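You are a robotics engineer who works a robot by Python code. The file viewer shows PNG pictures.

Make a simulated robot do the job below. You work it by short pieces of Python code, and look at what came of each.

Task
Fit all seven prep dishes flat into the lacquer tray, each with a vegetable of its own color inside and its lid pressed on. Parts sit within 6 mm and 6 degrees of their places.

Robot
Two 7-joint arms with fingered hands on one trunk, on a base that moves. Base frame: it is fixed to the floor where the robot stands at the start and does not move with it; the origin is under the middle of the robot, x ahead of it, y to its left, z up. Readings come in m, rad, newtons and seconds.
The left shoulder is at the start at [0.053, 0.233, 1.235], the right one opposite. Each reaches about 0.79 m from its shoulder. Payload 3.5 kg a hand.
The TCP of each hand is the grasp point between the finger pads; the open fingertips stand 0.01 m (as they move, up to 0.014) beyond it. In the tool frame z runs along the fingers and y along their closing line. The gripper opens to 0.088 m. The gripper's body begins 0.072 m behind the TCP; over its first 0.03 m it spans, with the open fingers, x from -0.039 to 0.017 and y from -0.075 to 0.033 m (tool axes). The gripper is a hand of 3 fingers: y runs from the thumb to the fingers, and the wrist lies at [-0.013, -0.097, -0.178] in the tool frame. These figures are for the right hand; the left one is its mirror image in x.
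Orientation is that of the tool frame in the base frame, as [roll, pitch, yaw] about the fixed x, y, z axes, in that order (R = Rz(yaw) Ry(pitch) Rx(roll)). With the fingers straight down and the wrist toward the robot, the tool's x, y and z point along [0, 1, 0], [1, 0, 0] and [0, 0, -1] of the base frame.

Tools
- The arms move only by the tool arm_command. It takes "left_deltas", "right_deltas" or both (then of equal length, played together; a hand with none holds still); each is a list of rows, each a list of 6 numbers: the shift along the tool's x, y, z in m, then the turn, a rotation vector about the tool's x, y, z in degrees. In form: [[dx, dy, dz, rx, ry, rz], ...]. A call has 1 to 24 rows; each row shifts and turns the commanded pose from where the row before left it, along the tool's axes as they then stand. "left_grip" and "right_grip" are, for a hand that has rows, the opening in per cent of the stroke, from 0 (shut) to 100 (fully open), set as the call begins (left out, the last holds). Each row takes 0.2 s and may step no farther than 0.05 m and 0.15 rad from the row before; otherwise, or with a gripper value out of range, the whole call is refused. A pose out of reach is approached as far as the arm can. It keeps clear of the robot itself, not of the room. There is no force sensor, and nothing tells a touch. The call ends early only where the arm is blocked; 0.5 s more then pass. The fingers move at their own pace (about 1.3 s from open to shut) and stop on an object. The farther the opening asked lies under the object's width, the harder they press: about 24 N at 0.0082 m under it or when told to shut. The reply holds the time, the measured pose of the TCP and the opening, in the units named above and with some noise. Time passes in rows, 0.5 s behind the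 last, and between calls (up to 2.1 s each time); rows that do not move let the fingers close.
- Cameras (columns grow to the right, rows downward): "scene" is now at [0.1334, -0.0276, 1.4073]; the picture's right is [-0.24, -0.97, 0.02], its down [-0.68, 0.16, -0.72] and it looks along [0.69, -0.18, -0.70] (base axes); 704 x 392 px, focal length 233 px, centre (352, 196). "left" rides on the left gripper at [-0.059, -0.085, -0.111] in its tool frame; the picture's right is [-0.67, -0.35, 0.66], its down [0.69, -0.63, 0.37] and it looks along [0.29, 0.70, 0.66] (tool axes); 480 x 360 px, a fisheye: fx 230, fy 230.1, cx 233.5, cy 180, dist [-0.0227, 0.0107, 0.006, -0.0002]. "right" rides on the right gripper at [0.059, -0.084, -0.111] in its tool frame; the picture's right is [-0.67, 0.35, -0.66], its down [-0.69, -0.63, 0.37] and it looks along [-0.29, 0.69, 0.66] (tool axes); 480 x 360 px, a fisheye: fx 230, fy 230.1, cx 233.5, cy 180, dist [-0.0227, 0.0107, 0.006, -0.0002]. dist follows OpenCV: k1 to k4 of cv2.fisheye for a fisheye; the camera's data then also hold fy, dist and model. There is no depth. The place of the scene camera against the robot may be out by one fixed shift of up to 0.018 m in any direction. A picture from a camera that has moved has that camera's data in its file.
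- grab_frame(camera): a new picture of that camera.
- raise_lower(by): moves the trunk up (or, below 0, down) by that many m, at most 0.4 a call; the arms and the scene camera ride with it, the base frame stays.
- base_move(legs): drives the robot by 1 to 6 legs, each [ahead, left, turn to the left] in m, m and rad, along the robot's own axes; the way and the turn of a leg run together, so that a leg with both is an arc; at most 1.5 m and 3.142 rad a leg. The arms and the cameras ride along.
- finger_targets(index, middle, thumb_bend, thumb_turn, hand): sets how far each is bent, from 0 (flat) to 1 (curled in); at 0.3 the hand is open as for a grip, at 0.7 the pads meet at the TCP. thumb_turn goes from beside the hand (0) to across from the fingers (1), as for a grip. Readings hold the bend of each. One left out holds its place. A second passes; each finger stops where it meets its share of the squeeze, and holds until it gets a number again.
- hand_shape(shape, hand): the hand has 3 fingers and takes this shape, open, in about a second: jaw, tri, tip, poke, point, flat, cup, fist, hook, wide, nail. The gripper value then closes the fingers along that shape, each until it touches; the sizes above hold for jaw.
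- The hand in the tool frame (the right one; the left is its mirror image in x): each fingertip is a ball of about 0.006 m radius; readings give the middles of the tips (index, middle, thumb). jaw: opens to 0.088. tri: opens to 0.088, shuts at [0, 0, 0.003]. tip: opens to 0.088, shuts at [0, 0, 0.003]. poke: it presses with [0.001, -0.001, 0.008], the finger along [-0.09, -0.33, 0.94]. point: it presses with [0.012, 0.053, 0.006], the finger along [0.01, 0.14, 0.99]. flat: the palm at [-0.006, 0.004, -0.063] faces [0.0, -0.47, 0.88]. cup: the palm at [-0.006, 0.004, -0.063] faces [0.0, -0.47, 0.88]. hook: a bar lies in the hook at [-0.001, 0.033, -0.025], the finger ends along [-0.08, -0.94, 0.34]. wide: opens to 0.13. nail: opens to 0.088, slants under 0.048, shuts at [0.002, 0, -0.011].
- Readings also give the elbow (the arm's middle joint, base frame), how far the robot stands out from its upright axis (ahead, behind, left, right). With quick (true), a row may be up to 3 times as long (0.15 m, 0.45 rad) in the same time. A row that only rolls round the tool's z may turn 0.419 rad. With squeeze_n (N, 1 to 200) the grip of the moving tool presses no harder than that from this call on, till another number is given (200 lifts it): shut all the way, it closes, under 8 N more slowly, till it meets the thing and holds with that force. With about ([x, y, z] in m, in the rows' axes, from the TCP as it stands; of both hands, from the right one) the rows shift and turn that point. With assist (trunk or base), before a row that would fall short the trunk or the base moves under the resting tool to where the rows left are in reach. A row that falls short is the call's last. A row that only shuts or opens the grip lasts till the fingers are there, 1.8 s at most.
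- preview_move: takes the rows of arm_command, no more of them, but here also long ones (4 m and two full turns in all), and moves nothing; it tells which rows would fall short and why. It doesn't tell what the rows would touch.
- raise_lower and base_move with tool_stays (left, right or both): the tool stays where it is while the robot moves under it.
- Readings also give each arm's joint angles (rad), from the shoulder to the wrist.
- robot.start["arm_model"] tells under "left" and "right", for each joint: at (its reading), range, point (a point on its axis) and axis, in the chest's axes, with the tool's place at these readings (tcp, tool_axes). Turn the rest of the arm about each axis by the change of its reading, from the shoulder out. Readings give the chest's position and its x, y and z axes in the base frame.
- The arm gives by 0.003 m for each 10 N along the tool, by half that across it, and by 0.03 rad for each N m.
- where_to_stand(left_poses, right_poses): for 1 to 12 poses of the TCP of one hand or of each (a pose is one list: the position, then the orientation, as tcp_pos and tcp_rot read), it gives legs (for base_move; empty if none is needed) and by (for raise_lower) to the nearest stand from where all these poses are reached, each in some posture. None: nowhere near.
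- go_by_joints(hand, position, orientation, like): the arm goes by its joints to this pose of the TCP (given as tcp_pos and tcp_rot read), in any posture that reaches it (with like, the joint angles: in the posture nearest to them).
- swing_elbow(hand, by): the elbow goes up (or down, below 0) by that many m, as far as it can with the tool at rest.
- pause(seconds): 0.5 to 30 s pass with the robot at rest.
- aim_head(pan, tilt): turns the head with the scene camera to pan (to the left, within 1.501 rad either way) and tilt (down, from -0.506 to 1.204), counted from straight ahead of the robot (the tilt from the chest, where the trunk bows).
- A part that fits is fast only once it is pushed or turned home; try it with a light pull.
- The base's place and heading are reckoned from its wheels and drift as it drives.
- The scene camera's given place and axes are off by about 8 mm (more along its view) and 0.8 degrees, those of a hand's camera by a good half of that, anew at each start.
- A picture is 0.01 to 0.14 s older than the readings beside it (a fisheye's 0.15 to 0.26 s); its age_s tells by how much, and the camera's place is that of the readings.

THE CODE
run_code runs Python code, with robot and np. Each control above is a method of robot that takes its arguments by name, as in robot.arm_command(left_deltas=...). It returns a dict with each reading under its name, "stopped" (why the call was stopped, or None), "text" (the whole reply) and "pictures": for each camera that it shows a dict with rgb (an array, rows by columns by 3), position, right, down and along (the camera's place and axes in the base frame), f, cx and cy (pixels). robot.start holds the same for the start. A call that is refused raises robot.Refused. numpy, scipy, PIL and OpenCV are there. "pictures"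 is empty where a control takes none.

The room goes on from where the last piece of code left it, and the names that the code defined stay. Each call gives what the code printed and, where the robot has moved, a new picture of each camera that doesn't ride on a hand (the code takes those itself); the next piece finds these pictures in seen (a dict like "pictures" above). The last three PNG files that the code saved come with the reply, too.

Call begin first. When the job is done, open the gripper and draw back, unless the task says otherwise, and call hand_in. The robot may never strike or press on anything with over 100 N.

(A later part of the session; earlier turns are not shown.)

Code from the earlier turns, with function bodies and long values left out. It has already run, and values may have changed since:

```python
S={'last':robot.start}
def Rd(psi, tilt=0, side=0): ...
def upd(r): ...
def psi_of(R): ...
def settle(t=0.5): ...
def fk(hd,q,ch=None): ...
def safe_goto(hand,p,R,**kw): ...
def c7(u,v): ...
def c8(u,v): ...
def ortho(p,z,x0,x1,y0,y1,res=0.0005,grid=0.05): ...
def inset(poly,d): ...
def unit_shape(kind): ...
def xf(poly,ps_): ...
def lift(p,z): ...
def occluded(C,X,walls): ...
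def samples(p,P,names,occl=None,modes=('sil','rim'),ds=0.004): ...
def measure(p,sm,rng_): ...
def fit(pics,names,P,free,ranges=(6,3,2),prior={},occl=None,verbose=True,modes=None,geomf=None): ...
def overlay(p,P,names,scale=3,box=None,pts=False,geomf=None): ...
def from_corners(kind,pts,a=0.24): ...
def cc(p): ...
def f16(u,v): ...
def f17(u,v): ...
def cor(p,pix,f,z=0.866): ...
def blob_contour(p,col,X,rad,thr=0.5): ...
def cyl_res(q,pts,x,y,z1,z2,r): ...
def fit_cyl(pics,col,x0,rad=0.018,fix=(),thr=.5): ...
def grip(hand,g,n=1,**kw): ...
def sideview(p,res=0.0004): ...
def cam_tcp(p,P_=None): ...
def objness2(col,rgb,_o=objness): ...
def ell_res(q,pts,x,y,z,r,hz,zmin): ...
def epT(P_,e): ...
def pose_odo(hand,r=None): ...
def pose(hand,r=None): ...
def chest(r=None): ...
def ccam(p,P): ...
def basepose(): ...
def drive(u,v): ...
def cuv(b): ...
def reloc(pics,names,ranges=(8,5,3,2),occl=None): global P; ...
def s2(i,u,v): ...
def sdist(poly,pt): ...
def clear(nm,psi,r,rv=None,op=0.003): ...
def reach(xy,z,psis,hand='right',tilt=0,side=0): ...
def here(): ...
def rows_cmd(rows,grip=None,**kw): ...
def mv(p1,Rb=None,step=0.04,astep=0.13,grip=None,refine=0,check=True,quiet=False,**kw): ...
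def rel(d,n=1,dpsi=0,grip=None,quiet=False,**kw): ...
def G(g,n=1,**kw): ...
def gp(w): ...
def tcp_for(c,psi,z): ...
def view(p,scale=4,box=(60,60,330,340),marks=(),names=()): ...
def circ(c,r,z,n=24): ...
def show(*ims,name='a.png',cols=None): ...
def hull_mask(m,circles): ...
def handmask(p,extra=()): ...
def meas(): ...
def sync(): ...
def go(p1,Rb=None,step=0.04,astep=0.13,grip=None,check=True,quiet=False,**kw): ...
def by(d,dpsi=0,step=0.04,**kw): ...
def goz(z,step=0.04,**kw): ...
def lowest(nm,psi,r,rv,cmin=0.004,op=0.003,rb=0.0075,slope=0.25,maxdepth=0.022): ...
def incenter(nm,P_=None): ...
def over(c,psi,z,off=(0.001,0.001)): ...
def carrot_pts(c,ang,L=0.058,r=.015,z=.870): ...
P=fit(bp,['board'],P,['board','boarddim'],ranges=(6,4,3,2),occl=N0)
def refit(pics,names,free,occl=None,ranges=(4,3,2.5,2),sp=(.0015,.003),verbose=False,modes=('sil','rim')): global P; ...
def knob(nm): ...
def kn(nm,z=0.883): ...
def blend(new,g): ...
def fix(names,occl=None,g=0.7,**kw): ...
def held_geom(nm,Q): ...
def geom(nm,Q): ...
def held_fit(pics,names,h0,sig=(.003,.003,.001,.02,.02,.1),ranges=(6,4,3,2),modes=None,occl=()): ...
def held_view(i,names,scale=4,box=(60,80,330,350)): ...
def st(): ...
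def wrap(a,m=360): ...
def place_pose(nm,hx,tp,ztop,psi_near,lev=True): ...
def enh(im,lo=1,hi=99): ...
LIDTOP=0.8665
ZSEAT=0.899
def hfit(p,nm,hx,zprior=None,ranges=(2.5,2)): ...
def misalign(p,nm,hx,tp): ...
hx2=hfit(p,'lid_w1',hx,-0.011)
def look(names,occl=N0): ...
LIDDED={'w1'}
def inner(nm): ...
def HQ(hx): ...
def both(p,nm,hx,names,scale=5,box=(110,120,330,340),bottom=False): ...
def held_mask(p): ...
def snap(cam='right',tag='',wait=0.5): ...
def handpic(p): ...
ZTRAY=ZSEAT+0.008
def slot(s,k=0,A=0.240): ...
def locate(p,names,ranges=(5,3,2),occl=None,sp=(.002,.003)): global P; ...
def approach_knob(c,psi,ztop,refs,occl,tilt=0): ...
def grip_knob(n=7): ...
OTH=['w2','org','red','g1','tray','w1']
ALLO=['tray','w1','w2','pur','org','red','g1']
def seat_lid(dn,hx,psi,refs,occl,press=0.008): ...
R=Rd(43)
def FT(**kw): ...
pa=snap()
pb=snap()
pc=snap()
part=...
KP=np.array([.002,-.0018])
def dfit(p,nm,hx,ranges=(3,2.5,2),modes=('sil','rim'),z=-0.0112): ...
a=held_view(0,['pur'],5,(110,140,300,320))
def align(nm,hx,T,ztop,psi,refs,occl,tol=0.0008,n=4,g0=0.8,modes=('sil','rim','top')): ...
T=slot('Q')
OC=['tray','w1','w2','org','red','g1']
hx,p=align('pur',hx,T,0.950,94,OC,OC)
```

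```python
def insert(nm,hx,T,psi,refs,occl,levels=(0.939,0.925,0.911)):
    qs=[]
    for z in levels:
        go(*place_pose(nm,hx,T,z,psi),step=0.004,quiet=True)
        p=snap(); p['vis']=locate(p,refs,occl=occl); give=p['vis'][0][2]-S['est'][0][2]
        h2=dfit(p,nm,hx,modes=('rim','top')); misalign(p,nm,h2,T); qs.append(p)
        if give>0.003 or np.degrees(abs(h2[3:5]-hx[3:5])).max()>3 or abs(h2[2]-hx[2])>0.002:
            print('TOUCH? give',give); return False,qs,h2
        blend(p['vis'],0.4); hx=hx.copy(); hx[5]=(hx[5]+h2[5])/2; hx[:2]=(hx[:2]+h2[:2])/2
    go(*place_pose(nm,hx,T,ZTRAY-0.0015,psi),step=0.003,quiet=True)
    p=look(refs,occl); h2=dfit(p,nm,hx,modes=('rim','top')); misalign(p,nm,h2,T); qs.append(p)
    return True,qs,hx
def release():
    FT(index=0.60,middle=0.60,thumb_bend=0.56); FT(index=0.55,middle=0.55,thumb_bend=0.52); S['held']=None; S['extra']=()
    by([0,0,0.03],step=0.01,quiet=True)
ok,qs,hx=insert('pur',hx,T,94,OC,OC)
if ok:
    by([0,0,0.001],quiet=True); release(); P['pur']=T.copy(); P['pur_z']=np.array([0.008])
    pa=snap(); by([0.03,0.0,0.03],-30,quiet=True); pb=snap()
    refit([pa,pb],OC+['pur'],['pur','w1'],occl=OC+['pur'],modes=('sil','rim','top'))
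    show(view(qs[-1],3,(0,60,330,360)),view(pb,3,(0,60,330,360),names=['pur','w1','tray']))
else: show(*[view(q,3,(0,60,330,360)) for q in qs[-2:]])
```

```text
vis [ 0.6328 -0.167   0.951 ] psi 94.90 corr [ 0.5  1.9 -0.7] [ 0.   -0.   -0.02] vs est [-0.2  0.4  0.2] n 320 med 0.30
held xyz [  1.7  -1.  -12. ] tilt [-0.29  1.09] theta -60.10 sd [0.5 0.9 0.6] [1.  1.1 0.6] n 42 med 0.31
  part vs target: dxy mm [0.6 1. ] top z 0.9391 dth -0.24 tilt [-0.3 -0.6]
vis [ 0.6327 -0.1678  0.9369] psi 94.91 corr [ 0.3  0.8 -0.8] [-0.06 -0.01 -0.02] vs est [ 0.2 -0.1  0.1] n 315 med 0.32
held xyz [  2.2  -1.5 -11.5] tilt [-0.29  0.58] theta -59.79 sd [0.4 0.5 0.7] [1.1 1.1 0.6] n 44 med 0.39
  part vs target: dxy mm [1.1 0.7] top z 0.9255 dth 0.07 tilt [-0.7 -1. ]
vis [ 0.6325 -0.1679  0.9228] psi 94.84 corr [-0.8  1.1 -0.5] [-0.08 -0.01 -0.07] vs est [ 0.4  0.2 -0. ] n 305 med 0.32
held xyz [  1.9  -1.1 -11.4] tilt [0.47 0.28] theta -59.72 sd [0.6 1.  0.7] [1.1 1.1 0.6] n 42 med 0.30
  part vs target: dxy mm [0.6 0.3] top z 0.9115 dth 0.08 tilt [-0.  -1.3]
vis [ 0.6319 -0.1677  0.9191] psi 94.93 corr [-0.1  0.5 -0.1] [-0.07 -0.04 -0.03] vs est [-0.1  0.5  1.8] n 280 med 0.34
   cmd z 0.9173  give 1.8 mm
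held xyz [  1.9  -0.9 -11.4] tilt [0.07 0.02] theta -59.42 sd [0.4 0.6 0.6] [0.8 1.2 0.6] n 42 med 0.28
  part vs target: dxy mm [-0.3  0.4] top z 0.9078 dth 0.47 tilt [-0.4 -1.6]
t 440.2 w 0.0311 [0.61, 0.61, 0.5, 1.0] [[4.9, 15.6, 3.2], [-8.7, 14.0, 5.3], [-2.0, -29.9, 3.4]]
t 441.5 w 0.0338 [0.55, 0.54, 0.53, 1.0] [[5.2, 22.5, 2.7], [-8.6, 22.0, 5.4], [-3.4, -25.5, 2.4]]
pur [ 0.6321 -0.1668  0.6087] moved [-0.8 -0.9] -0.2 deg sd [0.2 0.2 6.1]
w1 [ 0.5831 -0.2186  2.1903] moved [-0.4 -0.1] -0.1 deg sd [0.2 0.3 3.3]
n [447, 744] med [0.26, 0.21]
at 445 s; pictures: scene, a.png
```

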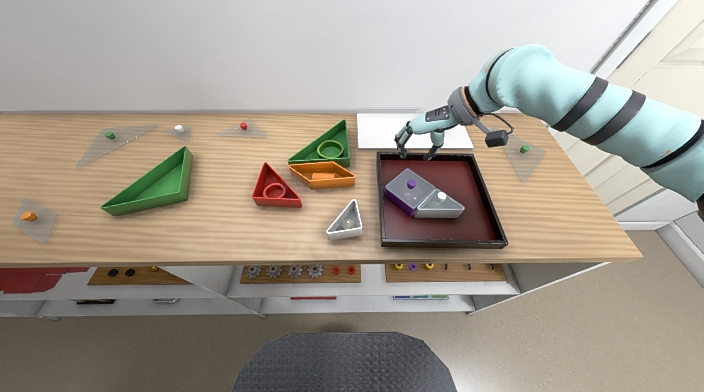

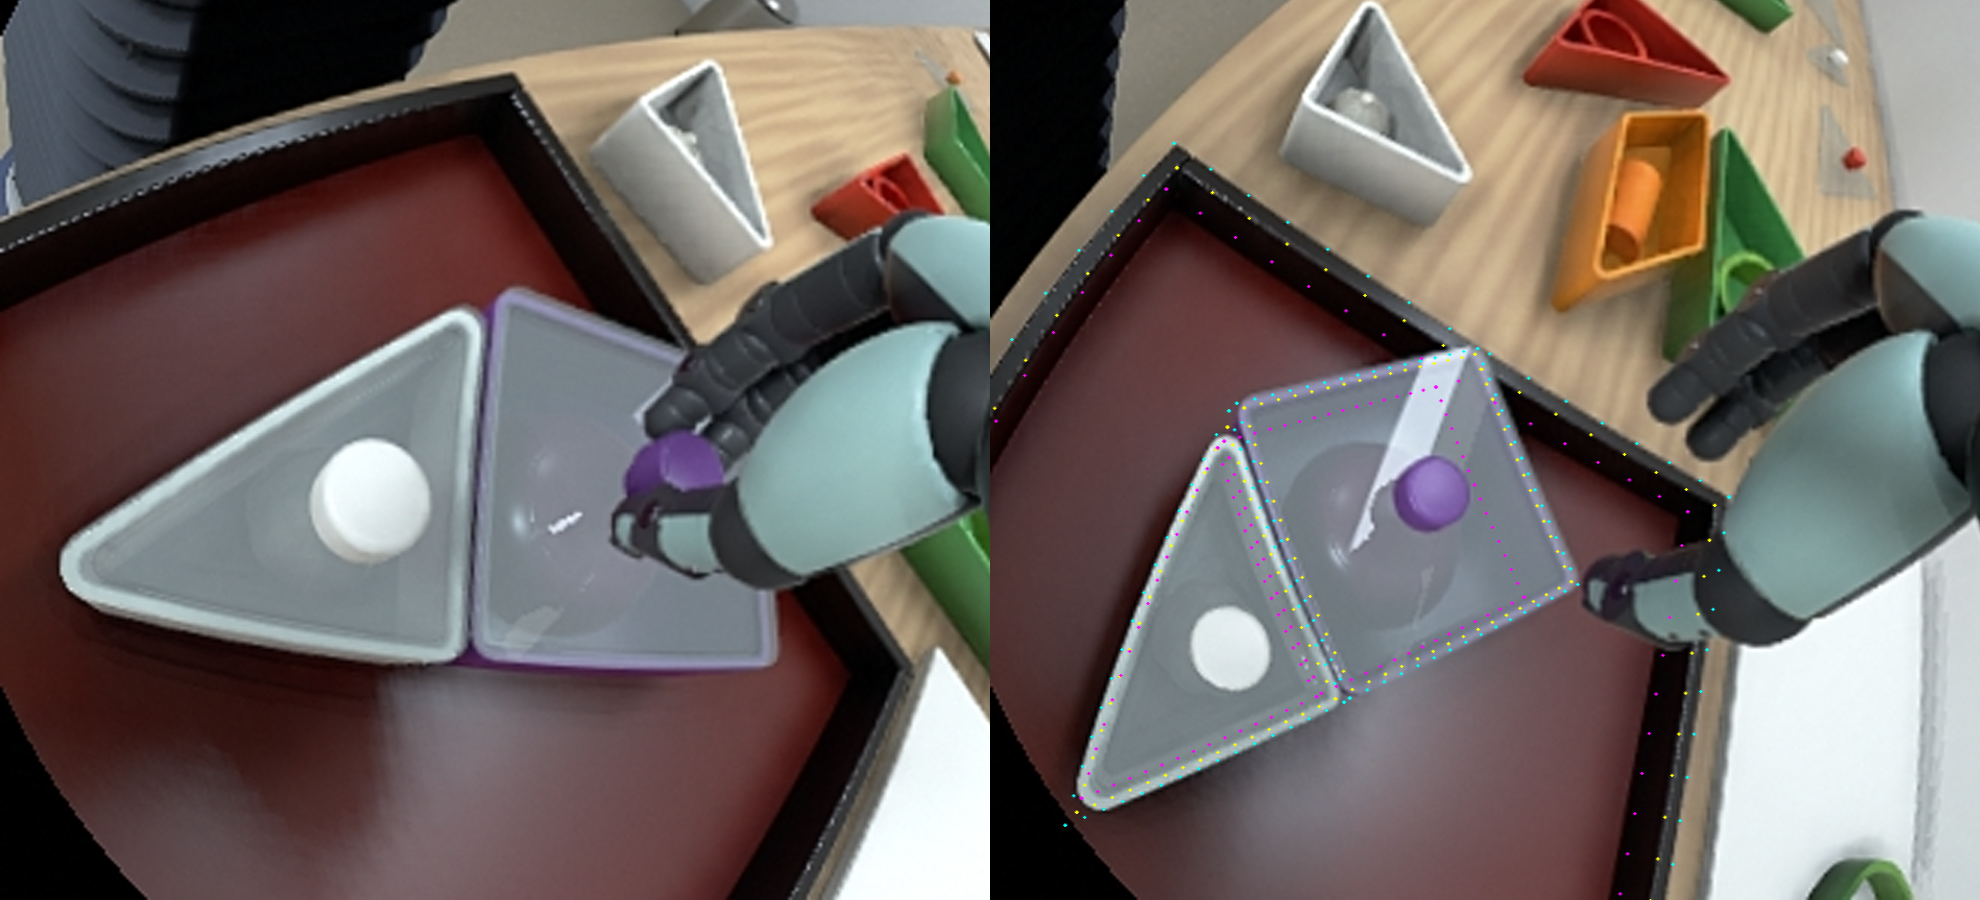

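```python
KOFF=(0.0008,-0.0018); KP=np.array([.0018,-.0007]); ZK=0.0125
def approach_knob(c,psi,ztop,refs,occl,tilt=0,side=0):
    zg=ztop+ZK
    def T_(z): R=Rd(psi,tilt,side); return np.r_[c,z]+R@[KOFF[0],KOFF[1],0],R
    go(*T_(zg+0.06),grip=gp(0.036),quiet=True); go(*T_(zg+0.03),quiet=True); fix(refs,occl=occl,g=0.9)
    go(*T_(zg+0.017),step=0.008,quiet=True); fix(refs,occl=occl,g=0.5)
    go(*T_(zg),step=0.006,quiet=True,squeeze_n=8); return fix(refs,occl=occl,g=0.4)
def grip_knob():
    FT(index=0.60,middle=0.60,thumb_bend=0.58); FT(index=0.635,middle=0.64,thumb_bend=0.72); settle(0.5); st(); S['extra']=[([0,0,.002],.013)]
def insert(nm,hx,T,psi,refs,occl,levels=(0.939,0.925,0.911)):
    qs=[]
    for z in levels:
        go(*place_pose(nm,hx,T,z,psi),step=0.004,quiet=True)
        p=snap(); p['vis']=locate(p,refs,occl=occl); give=p['vis'][0][2]-S['est'][0][2]
        h2=dfit(p,nm,hx,modes=('rim','top')); S['held']=(nm,hx); misalign(p,nm,hx,T); qs.append(p)
        if give>0.003 or np.degrees(abs(h2[3:5]-hx[3:5])).max()>3 or abs(h2[2]-hx[2])>0.002:
            print('TOUCH? give',give); return False,qs,h2
        blend(p['vis'],0.4)
    go(*place_pose(nm,hx,T,ZTRAY-0.001,psi),step=0.003,quiet=True)
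    p=look(refs,occl); misalign(p,nm,hx,T); qs.append(p)
    return True,qs,hx
_dfit=dfit
def dfit(p,nm,hx,ranges=(3,2.5,2),modes=('sil','rim','top'),z=None): return _dfit(p,nm,hx,ranges,modes,z if z is not None else S.get('zk',-ZK))
upd(robot.hand_shape(shape='jaw',hand='right'))
go([0.68,-0.40,0.98],Rd(20),quiet=True,grip=gp(0.036))
LV=['lid_g1','tray','board']
p0=approach_knob(knob('lid_g1'),10,LIDTOP,LV,['tray'])
grip_knob(); p1=snap()
h0=np.array([*KP,-ZK,0,0,P['lid_g1'][2]-np.radians(10)]); print(np.degrees(h0[5]))
hx=hfit(p1,'lid_g1',h0,-ZK,(5,3,2))
by([0,0,0.005],step=0.003,quiet=True); settle(1); p2=snap(); st(); hx=hfit(p2,'lid_g1',hx,-ZK)
show(view(p0,3,(40,50,350,360)),held_view(0,['lid_g1'],3,(40,50,350,360)))
```

```text
vis [ 0.7291 -0.5335  0.9085] psi 9.98 corr [1.1 0.5 0. ] [0.07 0.02 0.02] vs est [-0.2  0.4 -0.5] n 195 med 0.11
vis [ 0.7289 -0.5344  0.8961] psi 9.98 corr [0.1 0.9 0. ] [0.08 0.04 0.03] vs est [-0.4 -0.5  0.1] n 181 med 0.09
vis [ 0.7291 -0.5332  0.8798] psi 9.98 corr [ 0.2  0.7 -0.2] [ 0.07  0.05 -0.02] vs est [-0.3  0.7  0.8] n 169 med 0.09
t 454.6 w 0.0241 [0.6, 0.6, 0.57, 1.0] [[5.7, 17.0, 2.9], [-8.9, 17.1, 3.0], [-0.5, -21.6, 3.5]]
t 455.9 w 0.0111 [0.63, 0.62, 0.67, 1.0] [[4.4, 13.9, 2.8], [-9.7, 13.0, 3.9], [-0.2, -12.2, 2.7]]
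t 456.4 w 0.01 [0.62, 0.6, 0.69, 1.0] [[5.3, 15.7, 3.7], [-9.3, 16.0, 4.5], [-0.2, -9.6, 3.2]]
26.852608077595505
held xyz [  2.7  -1.4 -12.7] tilt [ 0.04 -0.15] theta 26.79 sd [0.17 0.19 0.4 ] [0.57 0.32 0.09] n [158] med [0.09]
t 459.2 w 0.01 [0.61, 0.6, 0.69, 1.0] [[5.3, 15.7, 3.7], [-9.3, 16.0, 4.5], [0.0, -8.4, 2.6]]
held xyz [  3.2  -2.2 -12.2] tilt [-0.18 -0.02] theta 28.59 sd [0.17 0.17 0.46] [0.59 0.5  0.09] n [152] med [0.08]
at 459 s; pictures: scene, a.png
```

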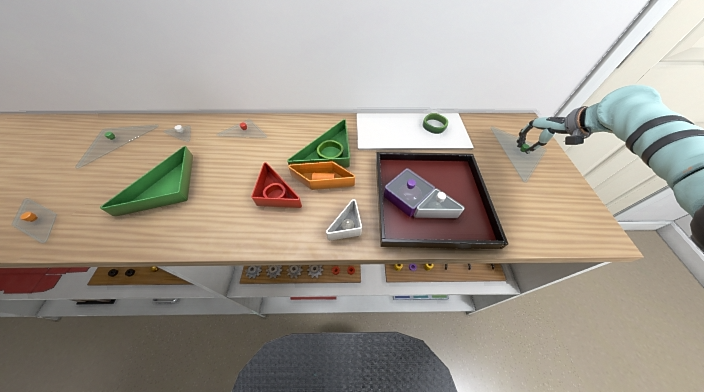

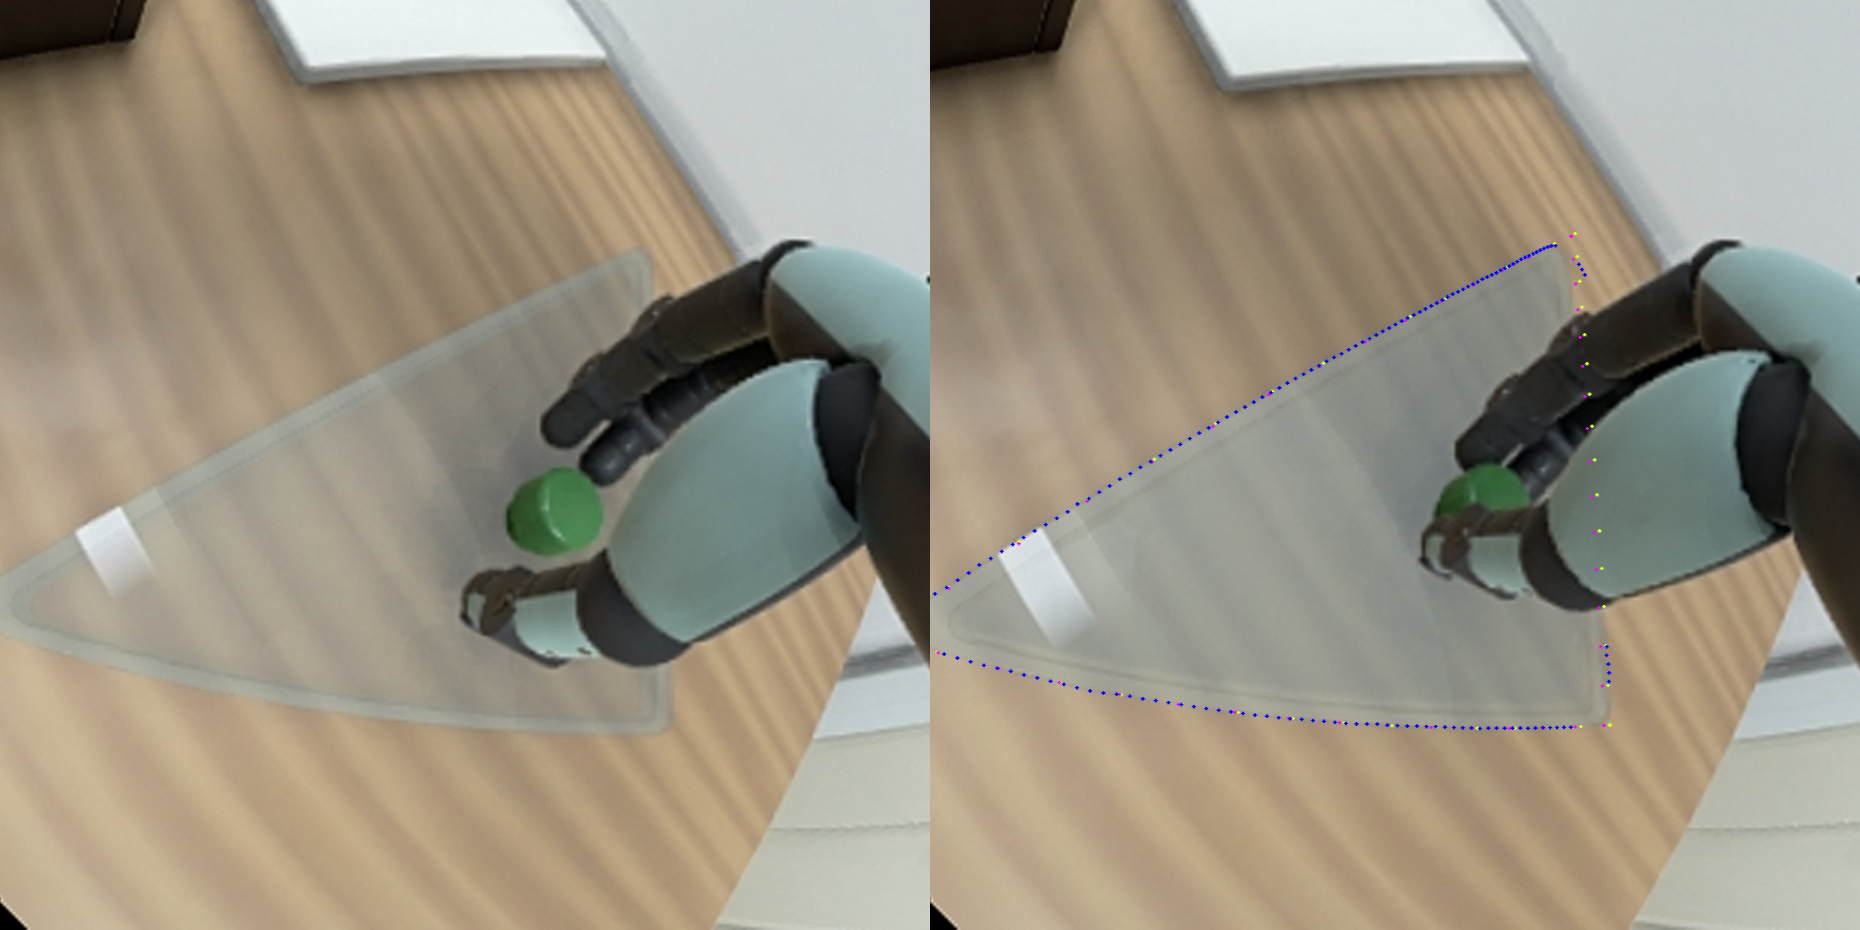

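```python
for i in range(3):
    settle(3); p2=snap(); st(); hx=hfit(p2,'lid_g1',hx,-ZK,(3,2))
```

```text
t 462.7 w 0.01 [0.61, 0.6, 0.69, 1.0] [[5.3, 15.7, 3.7], [-9.3, 16.0, 4.5], [0.0, -8.4, 2.6]]
held xyz [  3.2  -2.2 -12.3] tilt [-0.24  0.25] theta 28.63 sd [0.17 0.18 0.48] [0.6  0.58 0.09] n [156] med [0.07]
t 466.2 w 0.01 [0.61, 0.6, 0.69, 1.0] [[5.3, 15.7, 3.7], [-9.3, 16.0, 4.5], [0.0, -8.4, 2.6]]
held xyz [  3.2  -2.2 -12.4] tilt [-0.24  0.38] theta 28.66 sd [0.17 0.18 0.48] [0.6  0.58 0.09] n [160] med [0.09]
t 469.7 w 0.01 [0.61, 0.6, 0.69, 1.0] [[5.3, 15.7, 3.7], [-9.3, 16.0, 4.5], [0.0, -8.4, 2.6]]
held xyz [  3.2  -2.3 -12.3] tilt [-0.27  0.39] theta 28.67 sd [0.17 0.18 0.49] [0.61 0.58 0.09] n [159] med [0.09]
at 470 s; pictures: scene
```

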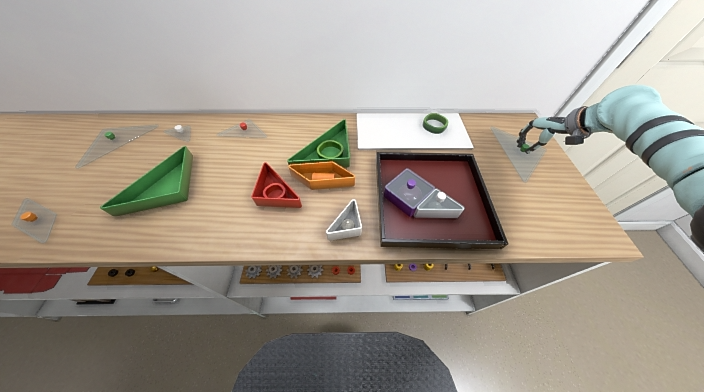

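```python
goz(0.96,step=0.025,quiet=True)
go([0.74,-0.25,0.965],Rd(-12),step=0.035,quiet=True)
OC=['tray','w1','pur','w2','org','red','g1']; REF=['g1','org','red','board','tray','w2']
go(*place_pose('lid_g1',hx,P['g1'],ZSEAT+0.045,-31,False),step=0.035); st()
p=fix(REF,occl=OC,g=0.9); hx=hfit(p,'lid_g1',hx,-ZK,(4,2.5,2)); a=held_view(0,['lid_g1'],3,(20,50,350,360))
go(*place_pose('lid_g1',hx,P['g1'],ZSEAT+0.015,-31,False),step=0.012,quiet=True)
p=fix(REF,occl=OC,g=0.6); h2=hfit(p,'lid_g1',hx,-ZK); misalign(p,'lid_g1',hx,P['g1']); st()
show(a,both(p,'lid_g1',hx,['g1'],3,(20,50,350,360)))
```

```text
go [0.8024 0.0016 0.9563] psi -32.9 read-err [ 0.7  1.7 -4.2] [-0.05  0.11  0.03] w 0.0099 elb 1.15
t 475.3 w 0.0099 [0.61, 0.59, 0.69, 1.0] [[5.3, 15.7, 3.7], [-9.3, 16.0, 4.5], [0.0, -8.4, 2.6]]
vis [0.8018 0.0019 0.9508] psi -32.80 corr [-1.4 -1.3 -2.3] [-0.01  0.03 -0.  ] vs est [-1.  -0.6 -3.5] n 350 med 0.40
held xyz [  3.3  -3.8 -12.5] tilt [0.1  0.39] theta 28.96 sd [0.21 0.17 0.56] [0.68 0.52 0.11] n [150] med [0.21]
vis [0.8028 0.0019 0.928 ] psi -33.35 corr [-1.7 -1.5 -2.9] [ 0.07  0.02 -0.06] vs est [-0.4 -1.1  1.6] n 309 med 0.62
held xyz [  3.4  -4.  -12.3] tilt [-0.11  0.51] theta 28.94 sd [0.21 0.17 0.53] [0.63 0.64 0.11] n [151] med [0.16]
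  part vs target: dxy mm [-0.5 -1.1] top z 0.9155 dth -0.12 tilt [ 0.4 -0.5]
t 478.0 w 0.0099 [0.61, 0.59, 0.69, 1.0] [[5.3, 15.7, 3.7], [-9.3, 16.0, 4.5], [0.0, -8.4, 2.6]]
at 478 s; pictures: scene, a.png
```

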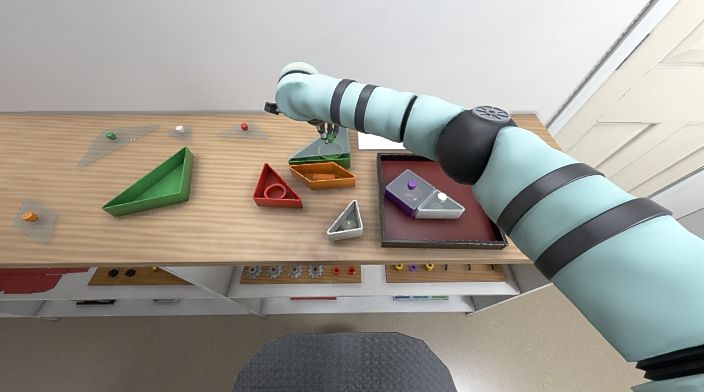

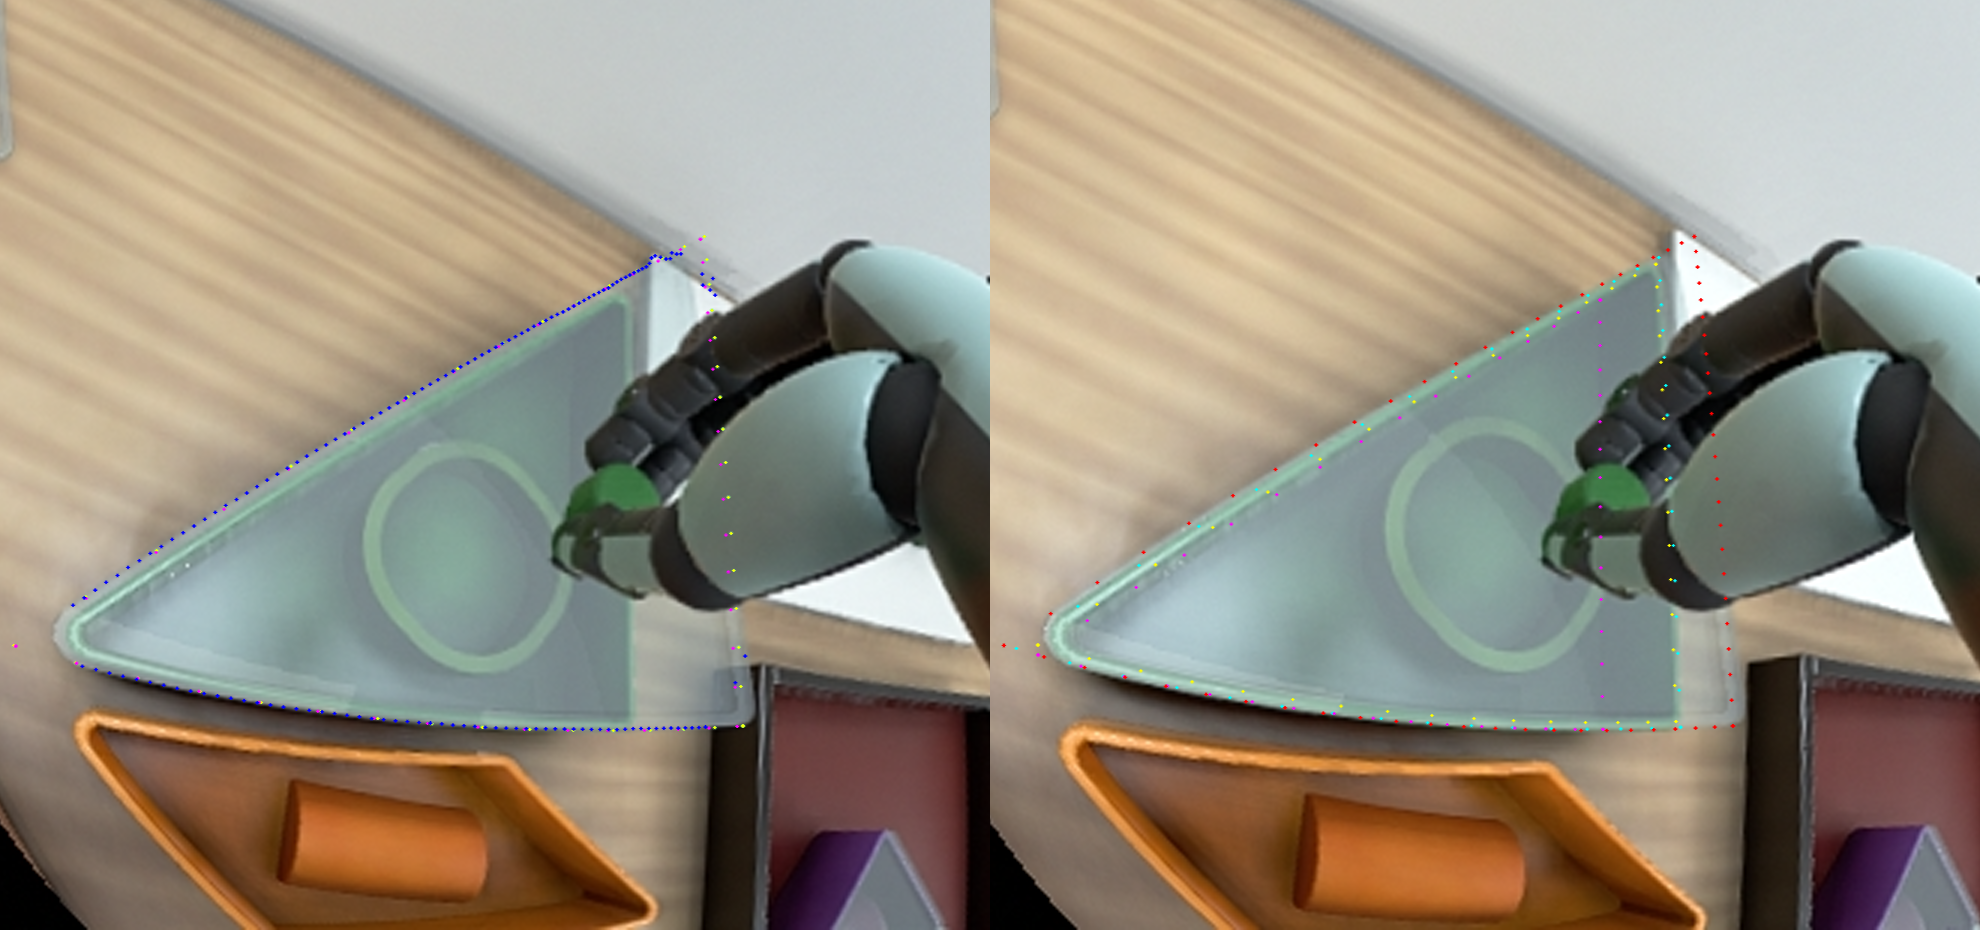

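```python
import inspect
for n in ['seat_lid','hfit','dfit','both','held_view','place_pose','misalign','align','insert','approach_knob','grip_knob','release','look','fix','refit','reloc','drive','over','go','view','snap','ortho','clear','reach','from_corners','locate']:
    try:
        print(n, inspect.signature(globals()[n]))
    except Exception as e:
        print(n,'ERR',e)
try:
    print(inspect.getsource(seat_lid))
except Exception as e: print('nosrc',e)
print(hx, S.keys())
print({k:np.round(v,4).tolist() for k,v in P.items()})
```

```text
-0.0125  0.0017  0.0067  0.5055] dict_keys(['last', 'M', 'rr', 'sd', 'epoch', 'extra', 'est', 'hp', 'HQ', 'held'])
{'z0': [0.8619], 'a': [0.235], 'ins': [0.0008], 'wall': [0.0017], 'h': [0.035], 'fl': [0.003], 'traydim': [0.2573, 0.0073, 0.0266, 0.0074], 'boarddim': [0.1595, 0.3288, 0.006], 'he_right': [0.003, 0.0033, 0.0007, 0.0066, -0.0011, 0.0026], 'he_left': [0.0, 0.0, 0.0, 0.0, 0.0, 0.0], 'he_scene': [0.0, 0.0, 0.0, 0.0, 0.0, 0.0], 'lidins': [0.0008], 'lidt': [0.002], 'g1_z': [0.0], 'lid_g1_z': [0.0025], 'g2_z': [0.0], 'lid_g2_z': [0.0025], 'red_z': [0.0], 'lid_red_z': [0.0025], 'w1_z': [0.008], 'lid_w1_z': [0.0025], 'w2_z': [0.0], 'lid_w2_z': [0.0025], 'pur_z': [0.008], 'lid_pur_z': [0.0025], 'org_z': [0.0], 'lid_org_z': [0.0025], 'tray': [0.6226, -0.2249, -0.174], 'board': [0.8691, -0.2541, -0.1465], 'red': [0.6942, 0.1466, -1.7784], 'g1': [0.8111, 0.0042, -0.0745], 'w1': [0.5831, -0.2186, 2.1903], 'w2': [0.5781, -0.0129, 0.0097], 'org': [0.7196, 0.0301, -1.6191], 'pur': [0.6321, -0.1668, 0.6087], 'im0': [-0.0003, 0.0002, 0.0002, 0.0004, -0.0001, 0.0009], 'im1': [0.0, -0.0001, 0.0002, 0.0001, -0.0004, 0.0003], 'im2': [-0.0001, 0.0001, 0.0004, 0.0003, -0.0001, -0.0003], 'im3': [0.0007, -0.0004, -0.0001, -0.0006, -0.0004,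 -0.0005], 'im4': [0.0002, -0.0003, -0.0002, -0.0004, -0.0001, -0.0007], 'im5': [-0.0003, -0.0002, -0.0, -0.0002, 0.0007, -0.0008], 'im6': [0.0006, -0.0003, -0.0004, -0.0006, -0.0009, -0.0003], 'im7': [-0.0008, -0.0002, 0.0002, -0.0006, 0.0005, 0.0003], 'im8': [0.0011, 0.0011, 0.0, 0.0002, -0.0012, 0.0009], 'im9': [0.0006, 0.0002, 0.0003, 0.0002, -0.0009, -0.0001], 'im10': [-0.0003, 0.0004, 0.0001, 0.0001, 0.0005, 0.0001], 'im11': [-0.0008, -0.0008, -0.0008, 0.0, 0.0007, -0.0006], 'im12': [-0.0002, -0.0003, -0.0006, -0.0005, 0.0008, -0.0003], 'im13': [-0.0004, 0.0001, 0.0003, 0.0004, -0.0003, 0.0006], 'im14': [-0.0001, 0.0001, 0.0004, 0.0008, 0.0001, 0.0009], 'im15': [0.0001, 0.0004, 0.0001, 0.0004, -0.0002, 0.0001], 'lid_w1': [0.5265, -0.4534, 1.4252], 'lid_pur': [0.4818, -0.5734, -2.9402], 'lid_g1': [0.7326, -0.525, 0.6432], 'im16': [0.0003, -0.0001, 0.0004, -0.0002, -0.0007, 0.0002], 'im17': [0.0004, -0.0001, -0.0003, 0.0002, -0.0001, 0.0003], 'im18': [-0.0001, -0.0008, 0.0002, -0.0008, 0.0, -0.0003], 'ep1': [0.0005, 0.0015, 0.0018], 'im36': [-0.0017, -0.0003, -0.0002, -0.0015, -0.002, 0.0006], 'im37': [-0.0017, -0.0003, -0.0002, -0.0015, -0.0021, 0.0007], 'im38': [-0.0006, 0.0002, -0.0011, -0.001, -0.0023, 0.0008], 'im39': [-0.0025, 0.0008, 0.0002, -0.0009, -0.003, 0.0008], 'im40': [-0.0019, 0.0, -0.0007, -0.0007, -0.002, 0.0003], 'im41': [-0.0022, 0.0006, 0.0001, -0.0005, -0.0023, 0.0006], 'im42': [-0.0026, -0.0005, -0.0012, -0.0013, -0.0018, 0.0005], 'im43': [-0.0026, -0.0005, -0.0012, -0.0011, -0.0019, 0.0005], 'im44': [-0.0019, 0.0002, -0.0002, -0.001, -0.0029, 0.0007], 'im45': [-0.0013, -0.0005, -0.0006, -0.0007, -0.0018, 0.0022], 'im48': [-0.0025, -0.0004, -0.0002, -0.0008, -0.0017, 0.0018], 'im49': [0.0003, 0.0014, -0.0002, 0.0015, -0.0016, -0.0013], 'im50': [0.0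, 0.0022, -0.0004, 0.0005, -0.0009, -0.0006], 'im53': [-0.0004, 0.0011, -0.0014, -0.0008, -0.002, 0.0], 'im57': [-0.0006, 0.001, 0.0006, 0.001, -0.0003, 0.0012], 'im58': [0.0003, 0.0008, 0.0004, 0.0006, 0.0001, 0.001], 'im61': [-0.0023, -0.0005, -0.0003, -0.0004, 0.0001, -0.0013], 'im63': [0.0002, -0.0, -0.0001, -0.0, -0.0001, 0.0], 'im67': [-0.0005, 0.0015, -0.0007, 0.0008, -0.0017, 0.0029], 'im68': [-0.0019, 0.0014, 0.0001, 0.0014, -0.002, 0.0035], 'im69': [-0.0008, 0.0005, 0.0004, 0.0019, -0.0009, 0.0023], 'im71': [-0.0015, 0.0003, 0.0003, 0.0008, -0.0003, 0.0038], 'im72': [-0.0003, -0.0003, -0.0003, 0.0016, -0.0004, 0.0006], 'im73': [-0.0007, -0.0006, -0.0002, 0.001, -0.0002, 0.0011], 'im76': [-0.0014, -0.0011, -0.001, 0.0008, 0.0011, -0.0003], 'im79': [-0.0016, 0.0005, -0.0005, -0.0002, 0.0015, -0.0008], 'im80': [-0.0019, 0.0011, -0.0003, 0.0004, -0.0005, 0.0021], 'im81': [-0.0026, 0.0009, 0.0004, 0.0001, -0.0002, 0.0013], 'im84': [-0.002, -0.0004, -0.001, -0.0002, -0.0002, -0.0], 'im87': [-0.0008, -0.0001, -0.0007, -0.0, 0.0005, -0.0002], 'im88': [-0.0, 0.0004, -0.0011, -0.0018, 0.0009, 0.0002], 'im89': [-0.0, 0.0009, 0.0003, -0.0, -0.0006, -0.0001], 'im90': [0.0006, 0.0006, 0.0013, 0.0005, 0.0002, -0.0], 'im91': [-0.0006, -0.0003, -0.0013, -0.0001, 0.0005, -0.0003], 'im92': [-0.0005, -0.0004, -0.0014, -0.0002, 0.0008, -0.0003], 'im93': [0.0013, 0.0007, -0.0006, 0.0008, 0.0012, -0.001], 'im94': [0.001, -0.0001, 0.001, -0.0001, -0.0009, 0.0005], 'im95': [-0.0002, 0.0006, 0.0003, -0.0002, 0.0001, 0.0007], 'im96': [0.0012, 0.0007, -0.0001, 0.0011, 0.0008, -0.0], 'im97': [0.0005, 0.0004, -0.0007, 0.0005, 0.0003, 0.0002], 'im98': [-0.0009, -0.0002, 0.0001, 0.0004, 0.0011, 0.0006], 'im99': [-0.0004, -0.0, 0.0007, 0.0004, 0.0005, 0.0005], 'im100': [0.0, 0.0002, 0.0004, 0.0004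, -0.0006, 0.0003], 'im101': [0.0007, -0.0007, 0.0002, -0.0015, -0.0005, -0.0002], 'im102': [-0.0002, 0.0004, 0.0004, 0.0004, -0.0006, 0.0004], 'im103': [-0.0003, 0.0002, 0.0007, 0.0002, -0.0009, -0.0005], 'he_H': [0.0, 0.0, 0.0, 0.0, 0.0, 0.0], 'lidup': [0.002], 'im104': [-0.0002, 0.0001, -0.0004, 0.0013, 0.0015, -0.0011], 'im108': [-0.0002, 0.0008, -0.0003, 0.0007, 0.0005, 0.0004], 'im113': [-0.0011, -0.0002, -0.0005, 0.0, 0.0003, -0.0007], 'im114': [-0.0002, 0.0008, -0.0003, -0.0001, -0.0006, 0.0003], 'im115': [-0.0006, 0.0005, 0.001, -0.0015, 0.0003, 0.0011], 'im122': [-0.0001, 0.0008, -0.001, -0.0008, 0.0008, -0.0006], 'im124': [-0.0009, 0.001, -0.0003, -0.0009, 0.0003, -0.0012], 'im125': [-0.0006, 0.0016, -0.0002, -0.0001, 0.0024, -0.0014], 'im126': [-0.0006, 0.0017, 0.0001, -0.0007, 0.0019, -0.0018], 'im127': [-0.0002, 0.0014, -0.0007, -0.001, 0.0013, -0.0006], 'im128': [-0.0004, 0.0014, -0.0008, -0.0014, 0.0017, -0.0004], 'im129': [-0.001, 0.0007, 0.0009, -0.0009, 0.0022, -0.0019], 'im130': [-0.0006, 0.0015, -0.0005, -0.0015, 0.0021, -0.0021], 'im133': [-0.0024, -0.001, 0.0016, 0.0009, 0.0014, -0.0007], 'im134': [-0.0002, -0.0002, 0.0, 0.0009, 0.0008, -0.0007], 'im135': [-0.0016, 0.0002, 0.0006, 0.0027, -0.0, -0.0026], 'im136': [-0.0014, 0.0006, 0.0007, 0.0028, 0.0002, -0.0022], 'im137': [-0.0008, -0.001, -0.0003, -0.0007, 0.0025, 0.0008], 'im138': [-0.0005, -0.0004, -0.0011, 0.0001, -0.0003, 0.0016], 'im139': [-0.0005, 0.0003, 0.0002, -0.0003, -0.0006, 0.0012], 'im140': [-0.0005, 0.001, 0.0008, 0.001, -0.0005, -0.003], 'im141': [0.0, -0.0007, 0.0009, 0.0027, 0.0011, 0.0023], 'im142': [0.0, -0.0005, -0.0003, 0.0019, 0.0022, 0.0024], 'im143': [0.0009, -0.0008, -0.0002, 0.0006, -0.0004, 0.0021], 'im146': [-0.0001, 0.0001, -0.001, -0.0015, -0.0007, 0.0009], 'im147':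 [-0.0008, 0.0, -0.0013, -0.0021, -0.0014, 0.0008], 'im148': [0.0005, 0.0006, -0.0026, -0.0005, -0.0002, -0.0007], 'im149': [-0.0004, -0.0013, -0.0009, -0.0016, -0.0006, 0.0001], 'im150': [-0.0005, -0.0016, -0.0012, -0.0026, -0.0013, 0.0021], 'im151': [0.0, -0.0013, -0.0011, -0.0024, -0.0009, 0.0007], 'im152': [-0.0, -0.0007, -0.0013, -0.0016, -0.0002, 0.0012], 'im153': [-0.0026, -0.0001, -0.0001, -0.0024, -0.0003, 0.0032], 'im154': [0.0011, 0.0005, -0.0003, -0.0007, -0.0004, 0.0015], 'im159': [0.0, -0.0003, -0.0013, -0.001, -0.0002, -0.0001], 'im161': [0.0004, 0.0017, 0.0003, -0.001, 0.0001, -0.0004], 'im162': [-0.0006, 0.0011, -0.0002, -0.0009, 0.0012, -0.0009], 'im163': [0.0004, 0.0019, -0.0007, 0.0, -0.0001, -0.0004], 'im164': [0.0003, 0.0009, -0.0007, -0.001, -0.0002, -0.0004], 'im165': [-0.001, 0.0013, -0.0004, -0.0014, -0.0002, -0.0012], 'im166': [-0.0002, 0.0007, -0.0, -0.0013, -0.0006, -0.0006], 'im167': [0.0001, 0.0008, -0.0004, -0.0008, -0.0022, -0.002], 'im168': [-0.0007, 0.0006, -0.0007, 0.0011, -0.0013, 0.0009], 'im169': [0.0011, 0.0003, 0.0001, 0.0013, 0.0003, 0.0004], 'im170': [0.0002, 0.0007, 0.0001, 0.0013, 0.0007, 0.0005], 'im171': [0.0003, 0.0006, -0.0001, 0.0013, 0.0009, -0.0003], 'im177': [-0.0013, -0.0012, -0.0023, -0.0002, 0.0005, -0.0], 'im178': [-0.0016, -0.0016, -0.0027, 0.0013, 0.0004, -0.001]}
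at 478 s; pictures: none, as the robot has not moved
```

```python
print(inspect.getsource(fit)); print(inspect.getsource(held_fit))
p=fix(REF,occl=OC,g=0.5); hx2=hfit(p,'lid_g1',hx,-ZK); misalign(p,'lid_g1',hx2,P['g1']); print(hx2)
show(both(p,'lid_g1',hx2,['g1','org','red'],scale=4,box=(40,40,420,360)))
```

```text
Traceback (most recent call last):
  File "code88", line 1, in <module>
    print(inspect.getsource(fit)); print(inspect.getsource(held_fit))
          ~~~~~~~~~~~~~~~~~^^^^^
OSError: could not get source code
at 478 s; pictures: none, as the robot has not moved
```

```python
p=fix(REF,occl=OC,g=0.5); hx2=hfit(p,'lid_g1',hx,-ZK); misalign(p,'lid_g1',hx2,P['g1']); print(hx2)
show(both(p,'lid_g1',hx2,['g1','org','red'],scale=4,box=(20,40,440,360)))
```

```text
vis [0.8028 0.0019 0.9282] psi -33.36 corr [-1.7 -1.3 -2.7] [ 0.09  0.   -0.07] vs est [-0.2 -0.4  0.8] n 311 med 0.65
held xyz [  3.3  -3.9 -12.4] tilt [-0.03  0.49] theta 28.93 sd [0.21 0.17 0.58] [0.67 0.65 0.11] n [149] med [0.16]
  part vs target: dxy mm [-0.6 -1.2] top z 0.9158 dth -0.17 tilt [ 0.5 -0.4]
[ 0.0033 -0.0039 -0.0124 -0.0005  0.0086  0.5049]
at 479 s; pictures: scene, a.png
```

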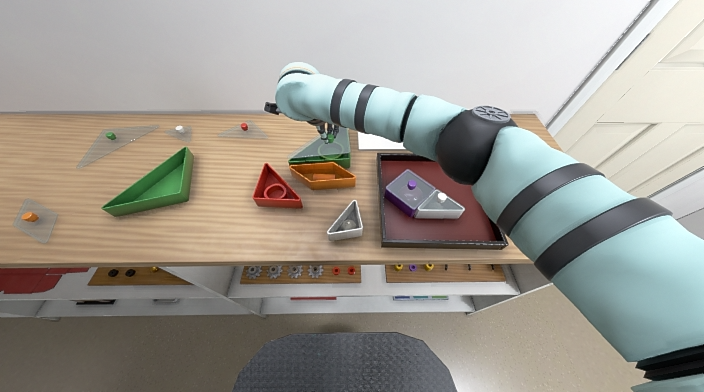

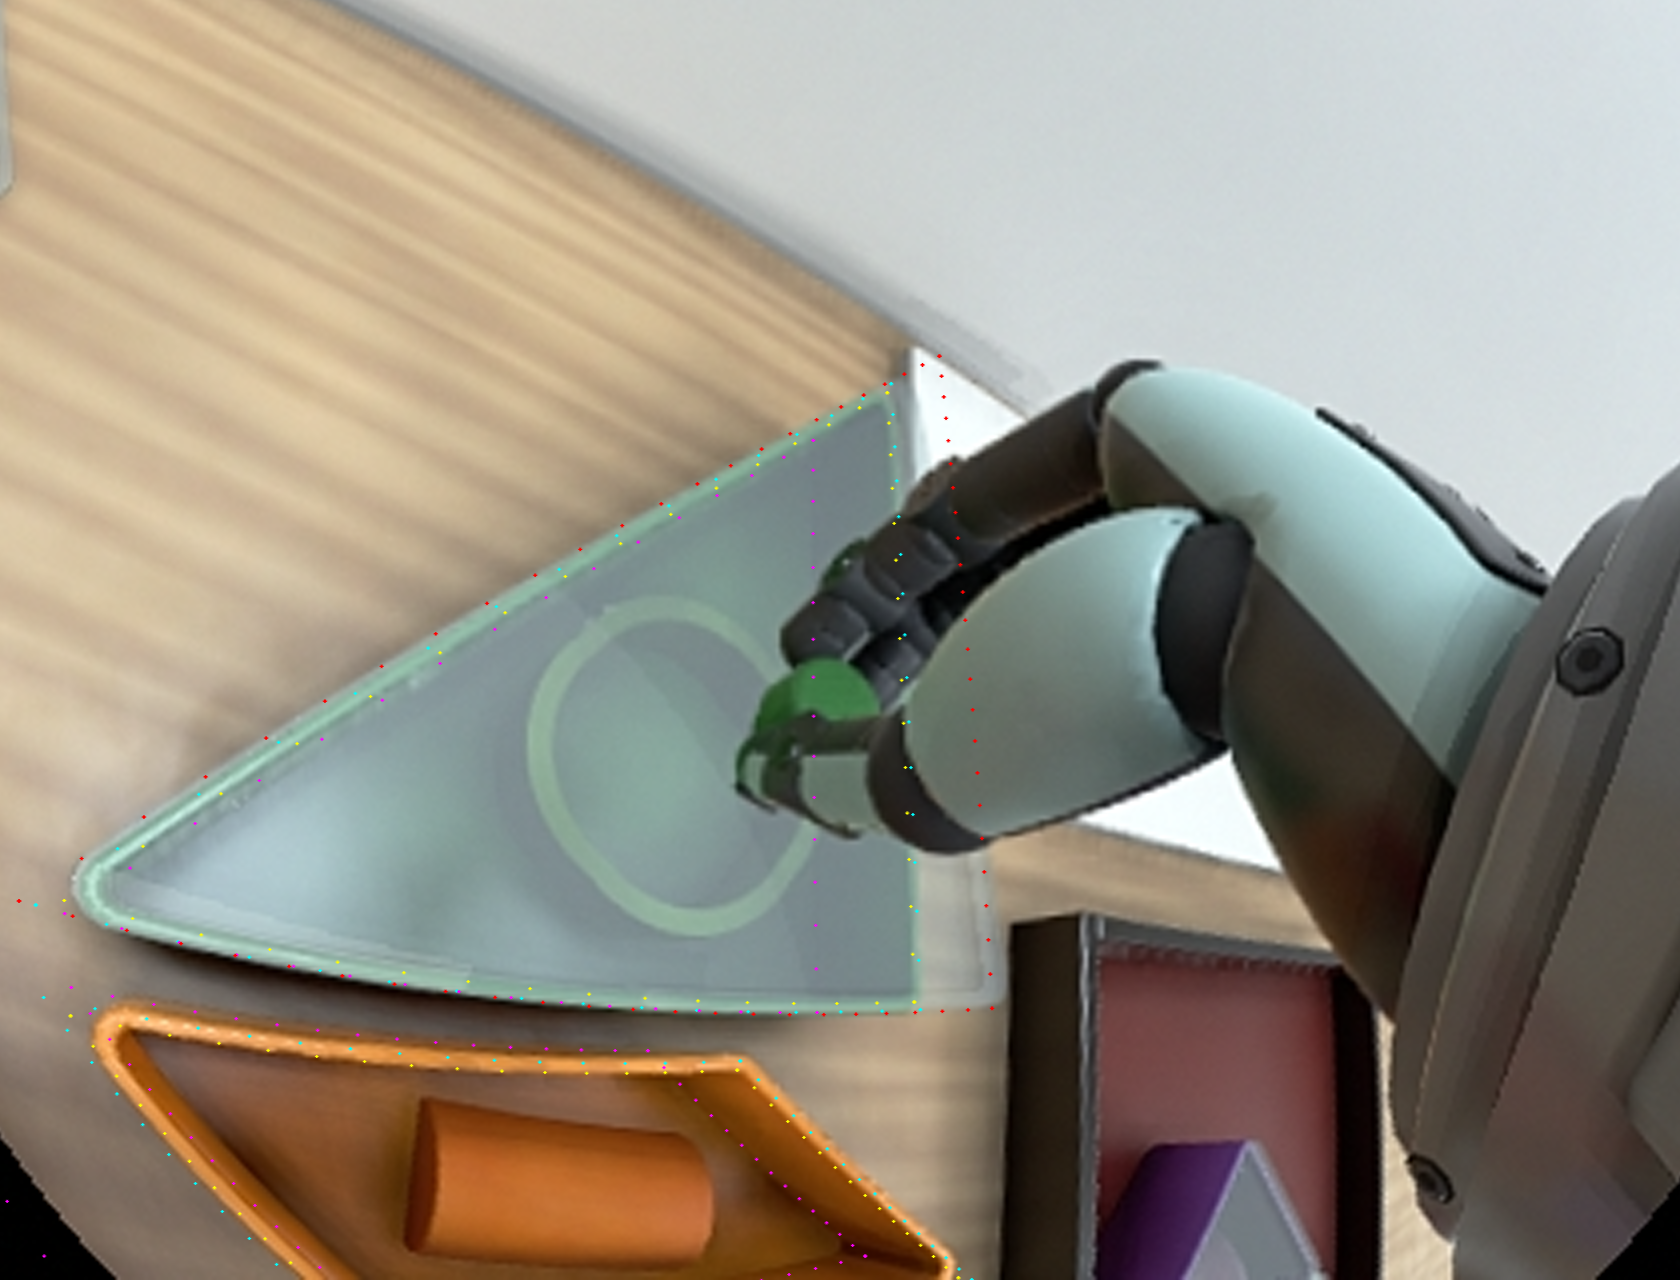

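```python
def enh(im):
    a=im.astype(np.float32); lo,hi=np.percentile(a,[1,99]); return np.clip((a-lo)/(hi-lo)*255,0,255).astype(np.uint8)
h3=hx2.copy(); h3[1]=-0.0022
A=[both(p,'lid_g1',h,['g1'],scale=10,box=b) for h in (hx2,h3) for b in ((220,240,290,310),(210,115,280,185),(25,225,95,295))]
show(*A,cols=3) if False else None
import PIL.Image as I_
I_.fromarray(np.vstack([np.hstack(A[:3]),np.hstack(A[3:])])).resize((1890,1260)).save('a.png')
print(h3)
```

```text
[ 0.0033 -0.0022 -0.0124 -0.0005  0.0086  0.5049]
at 479 s; pictures: a.png
```

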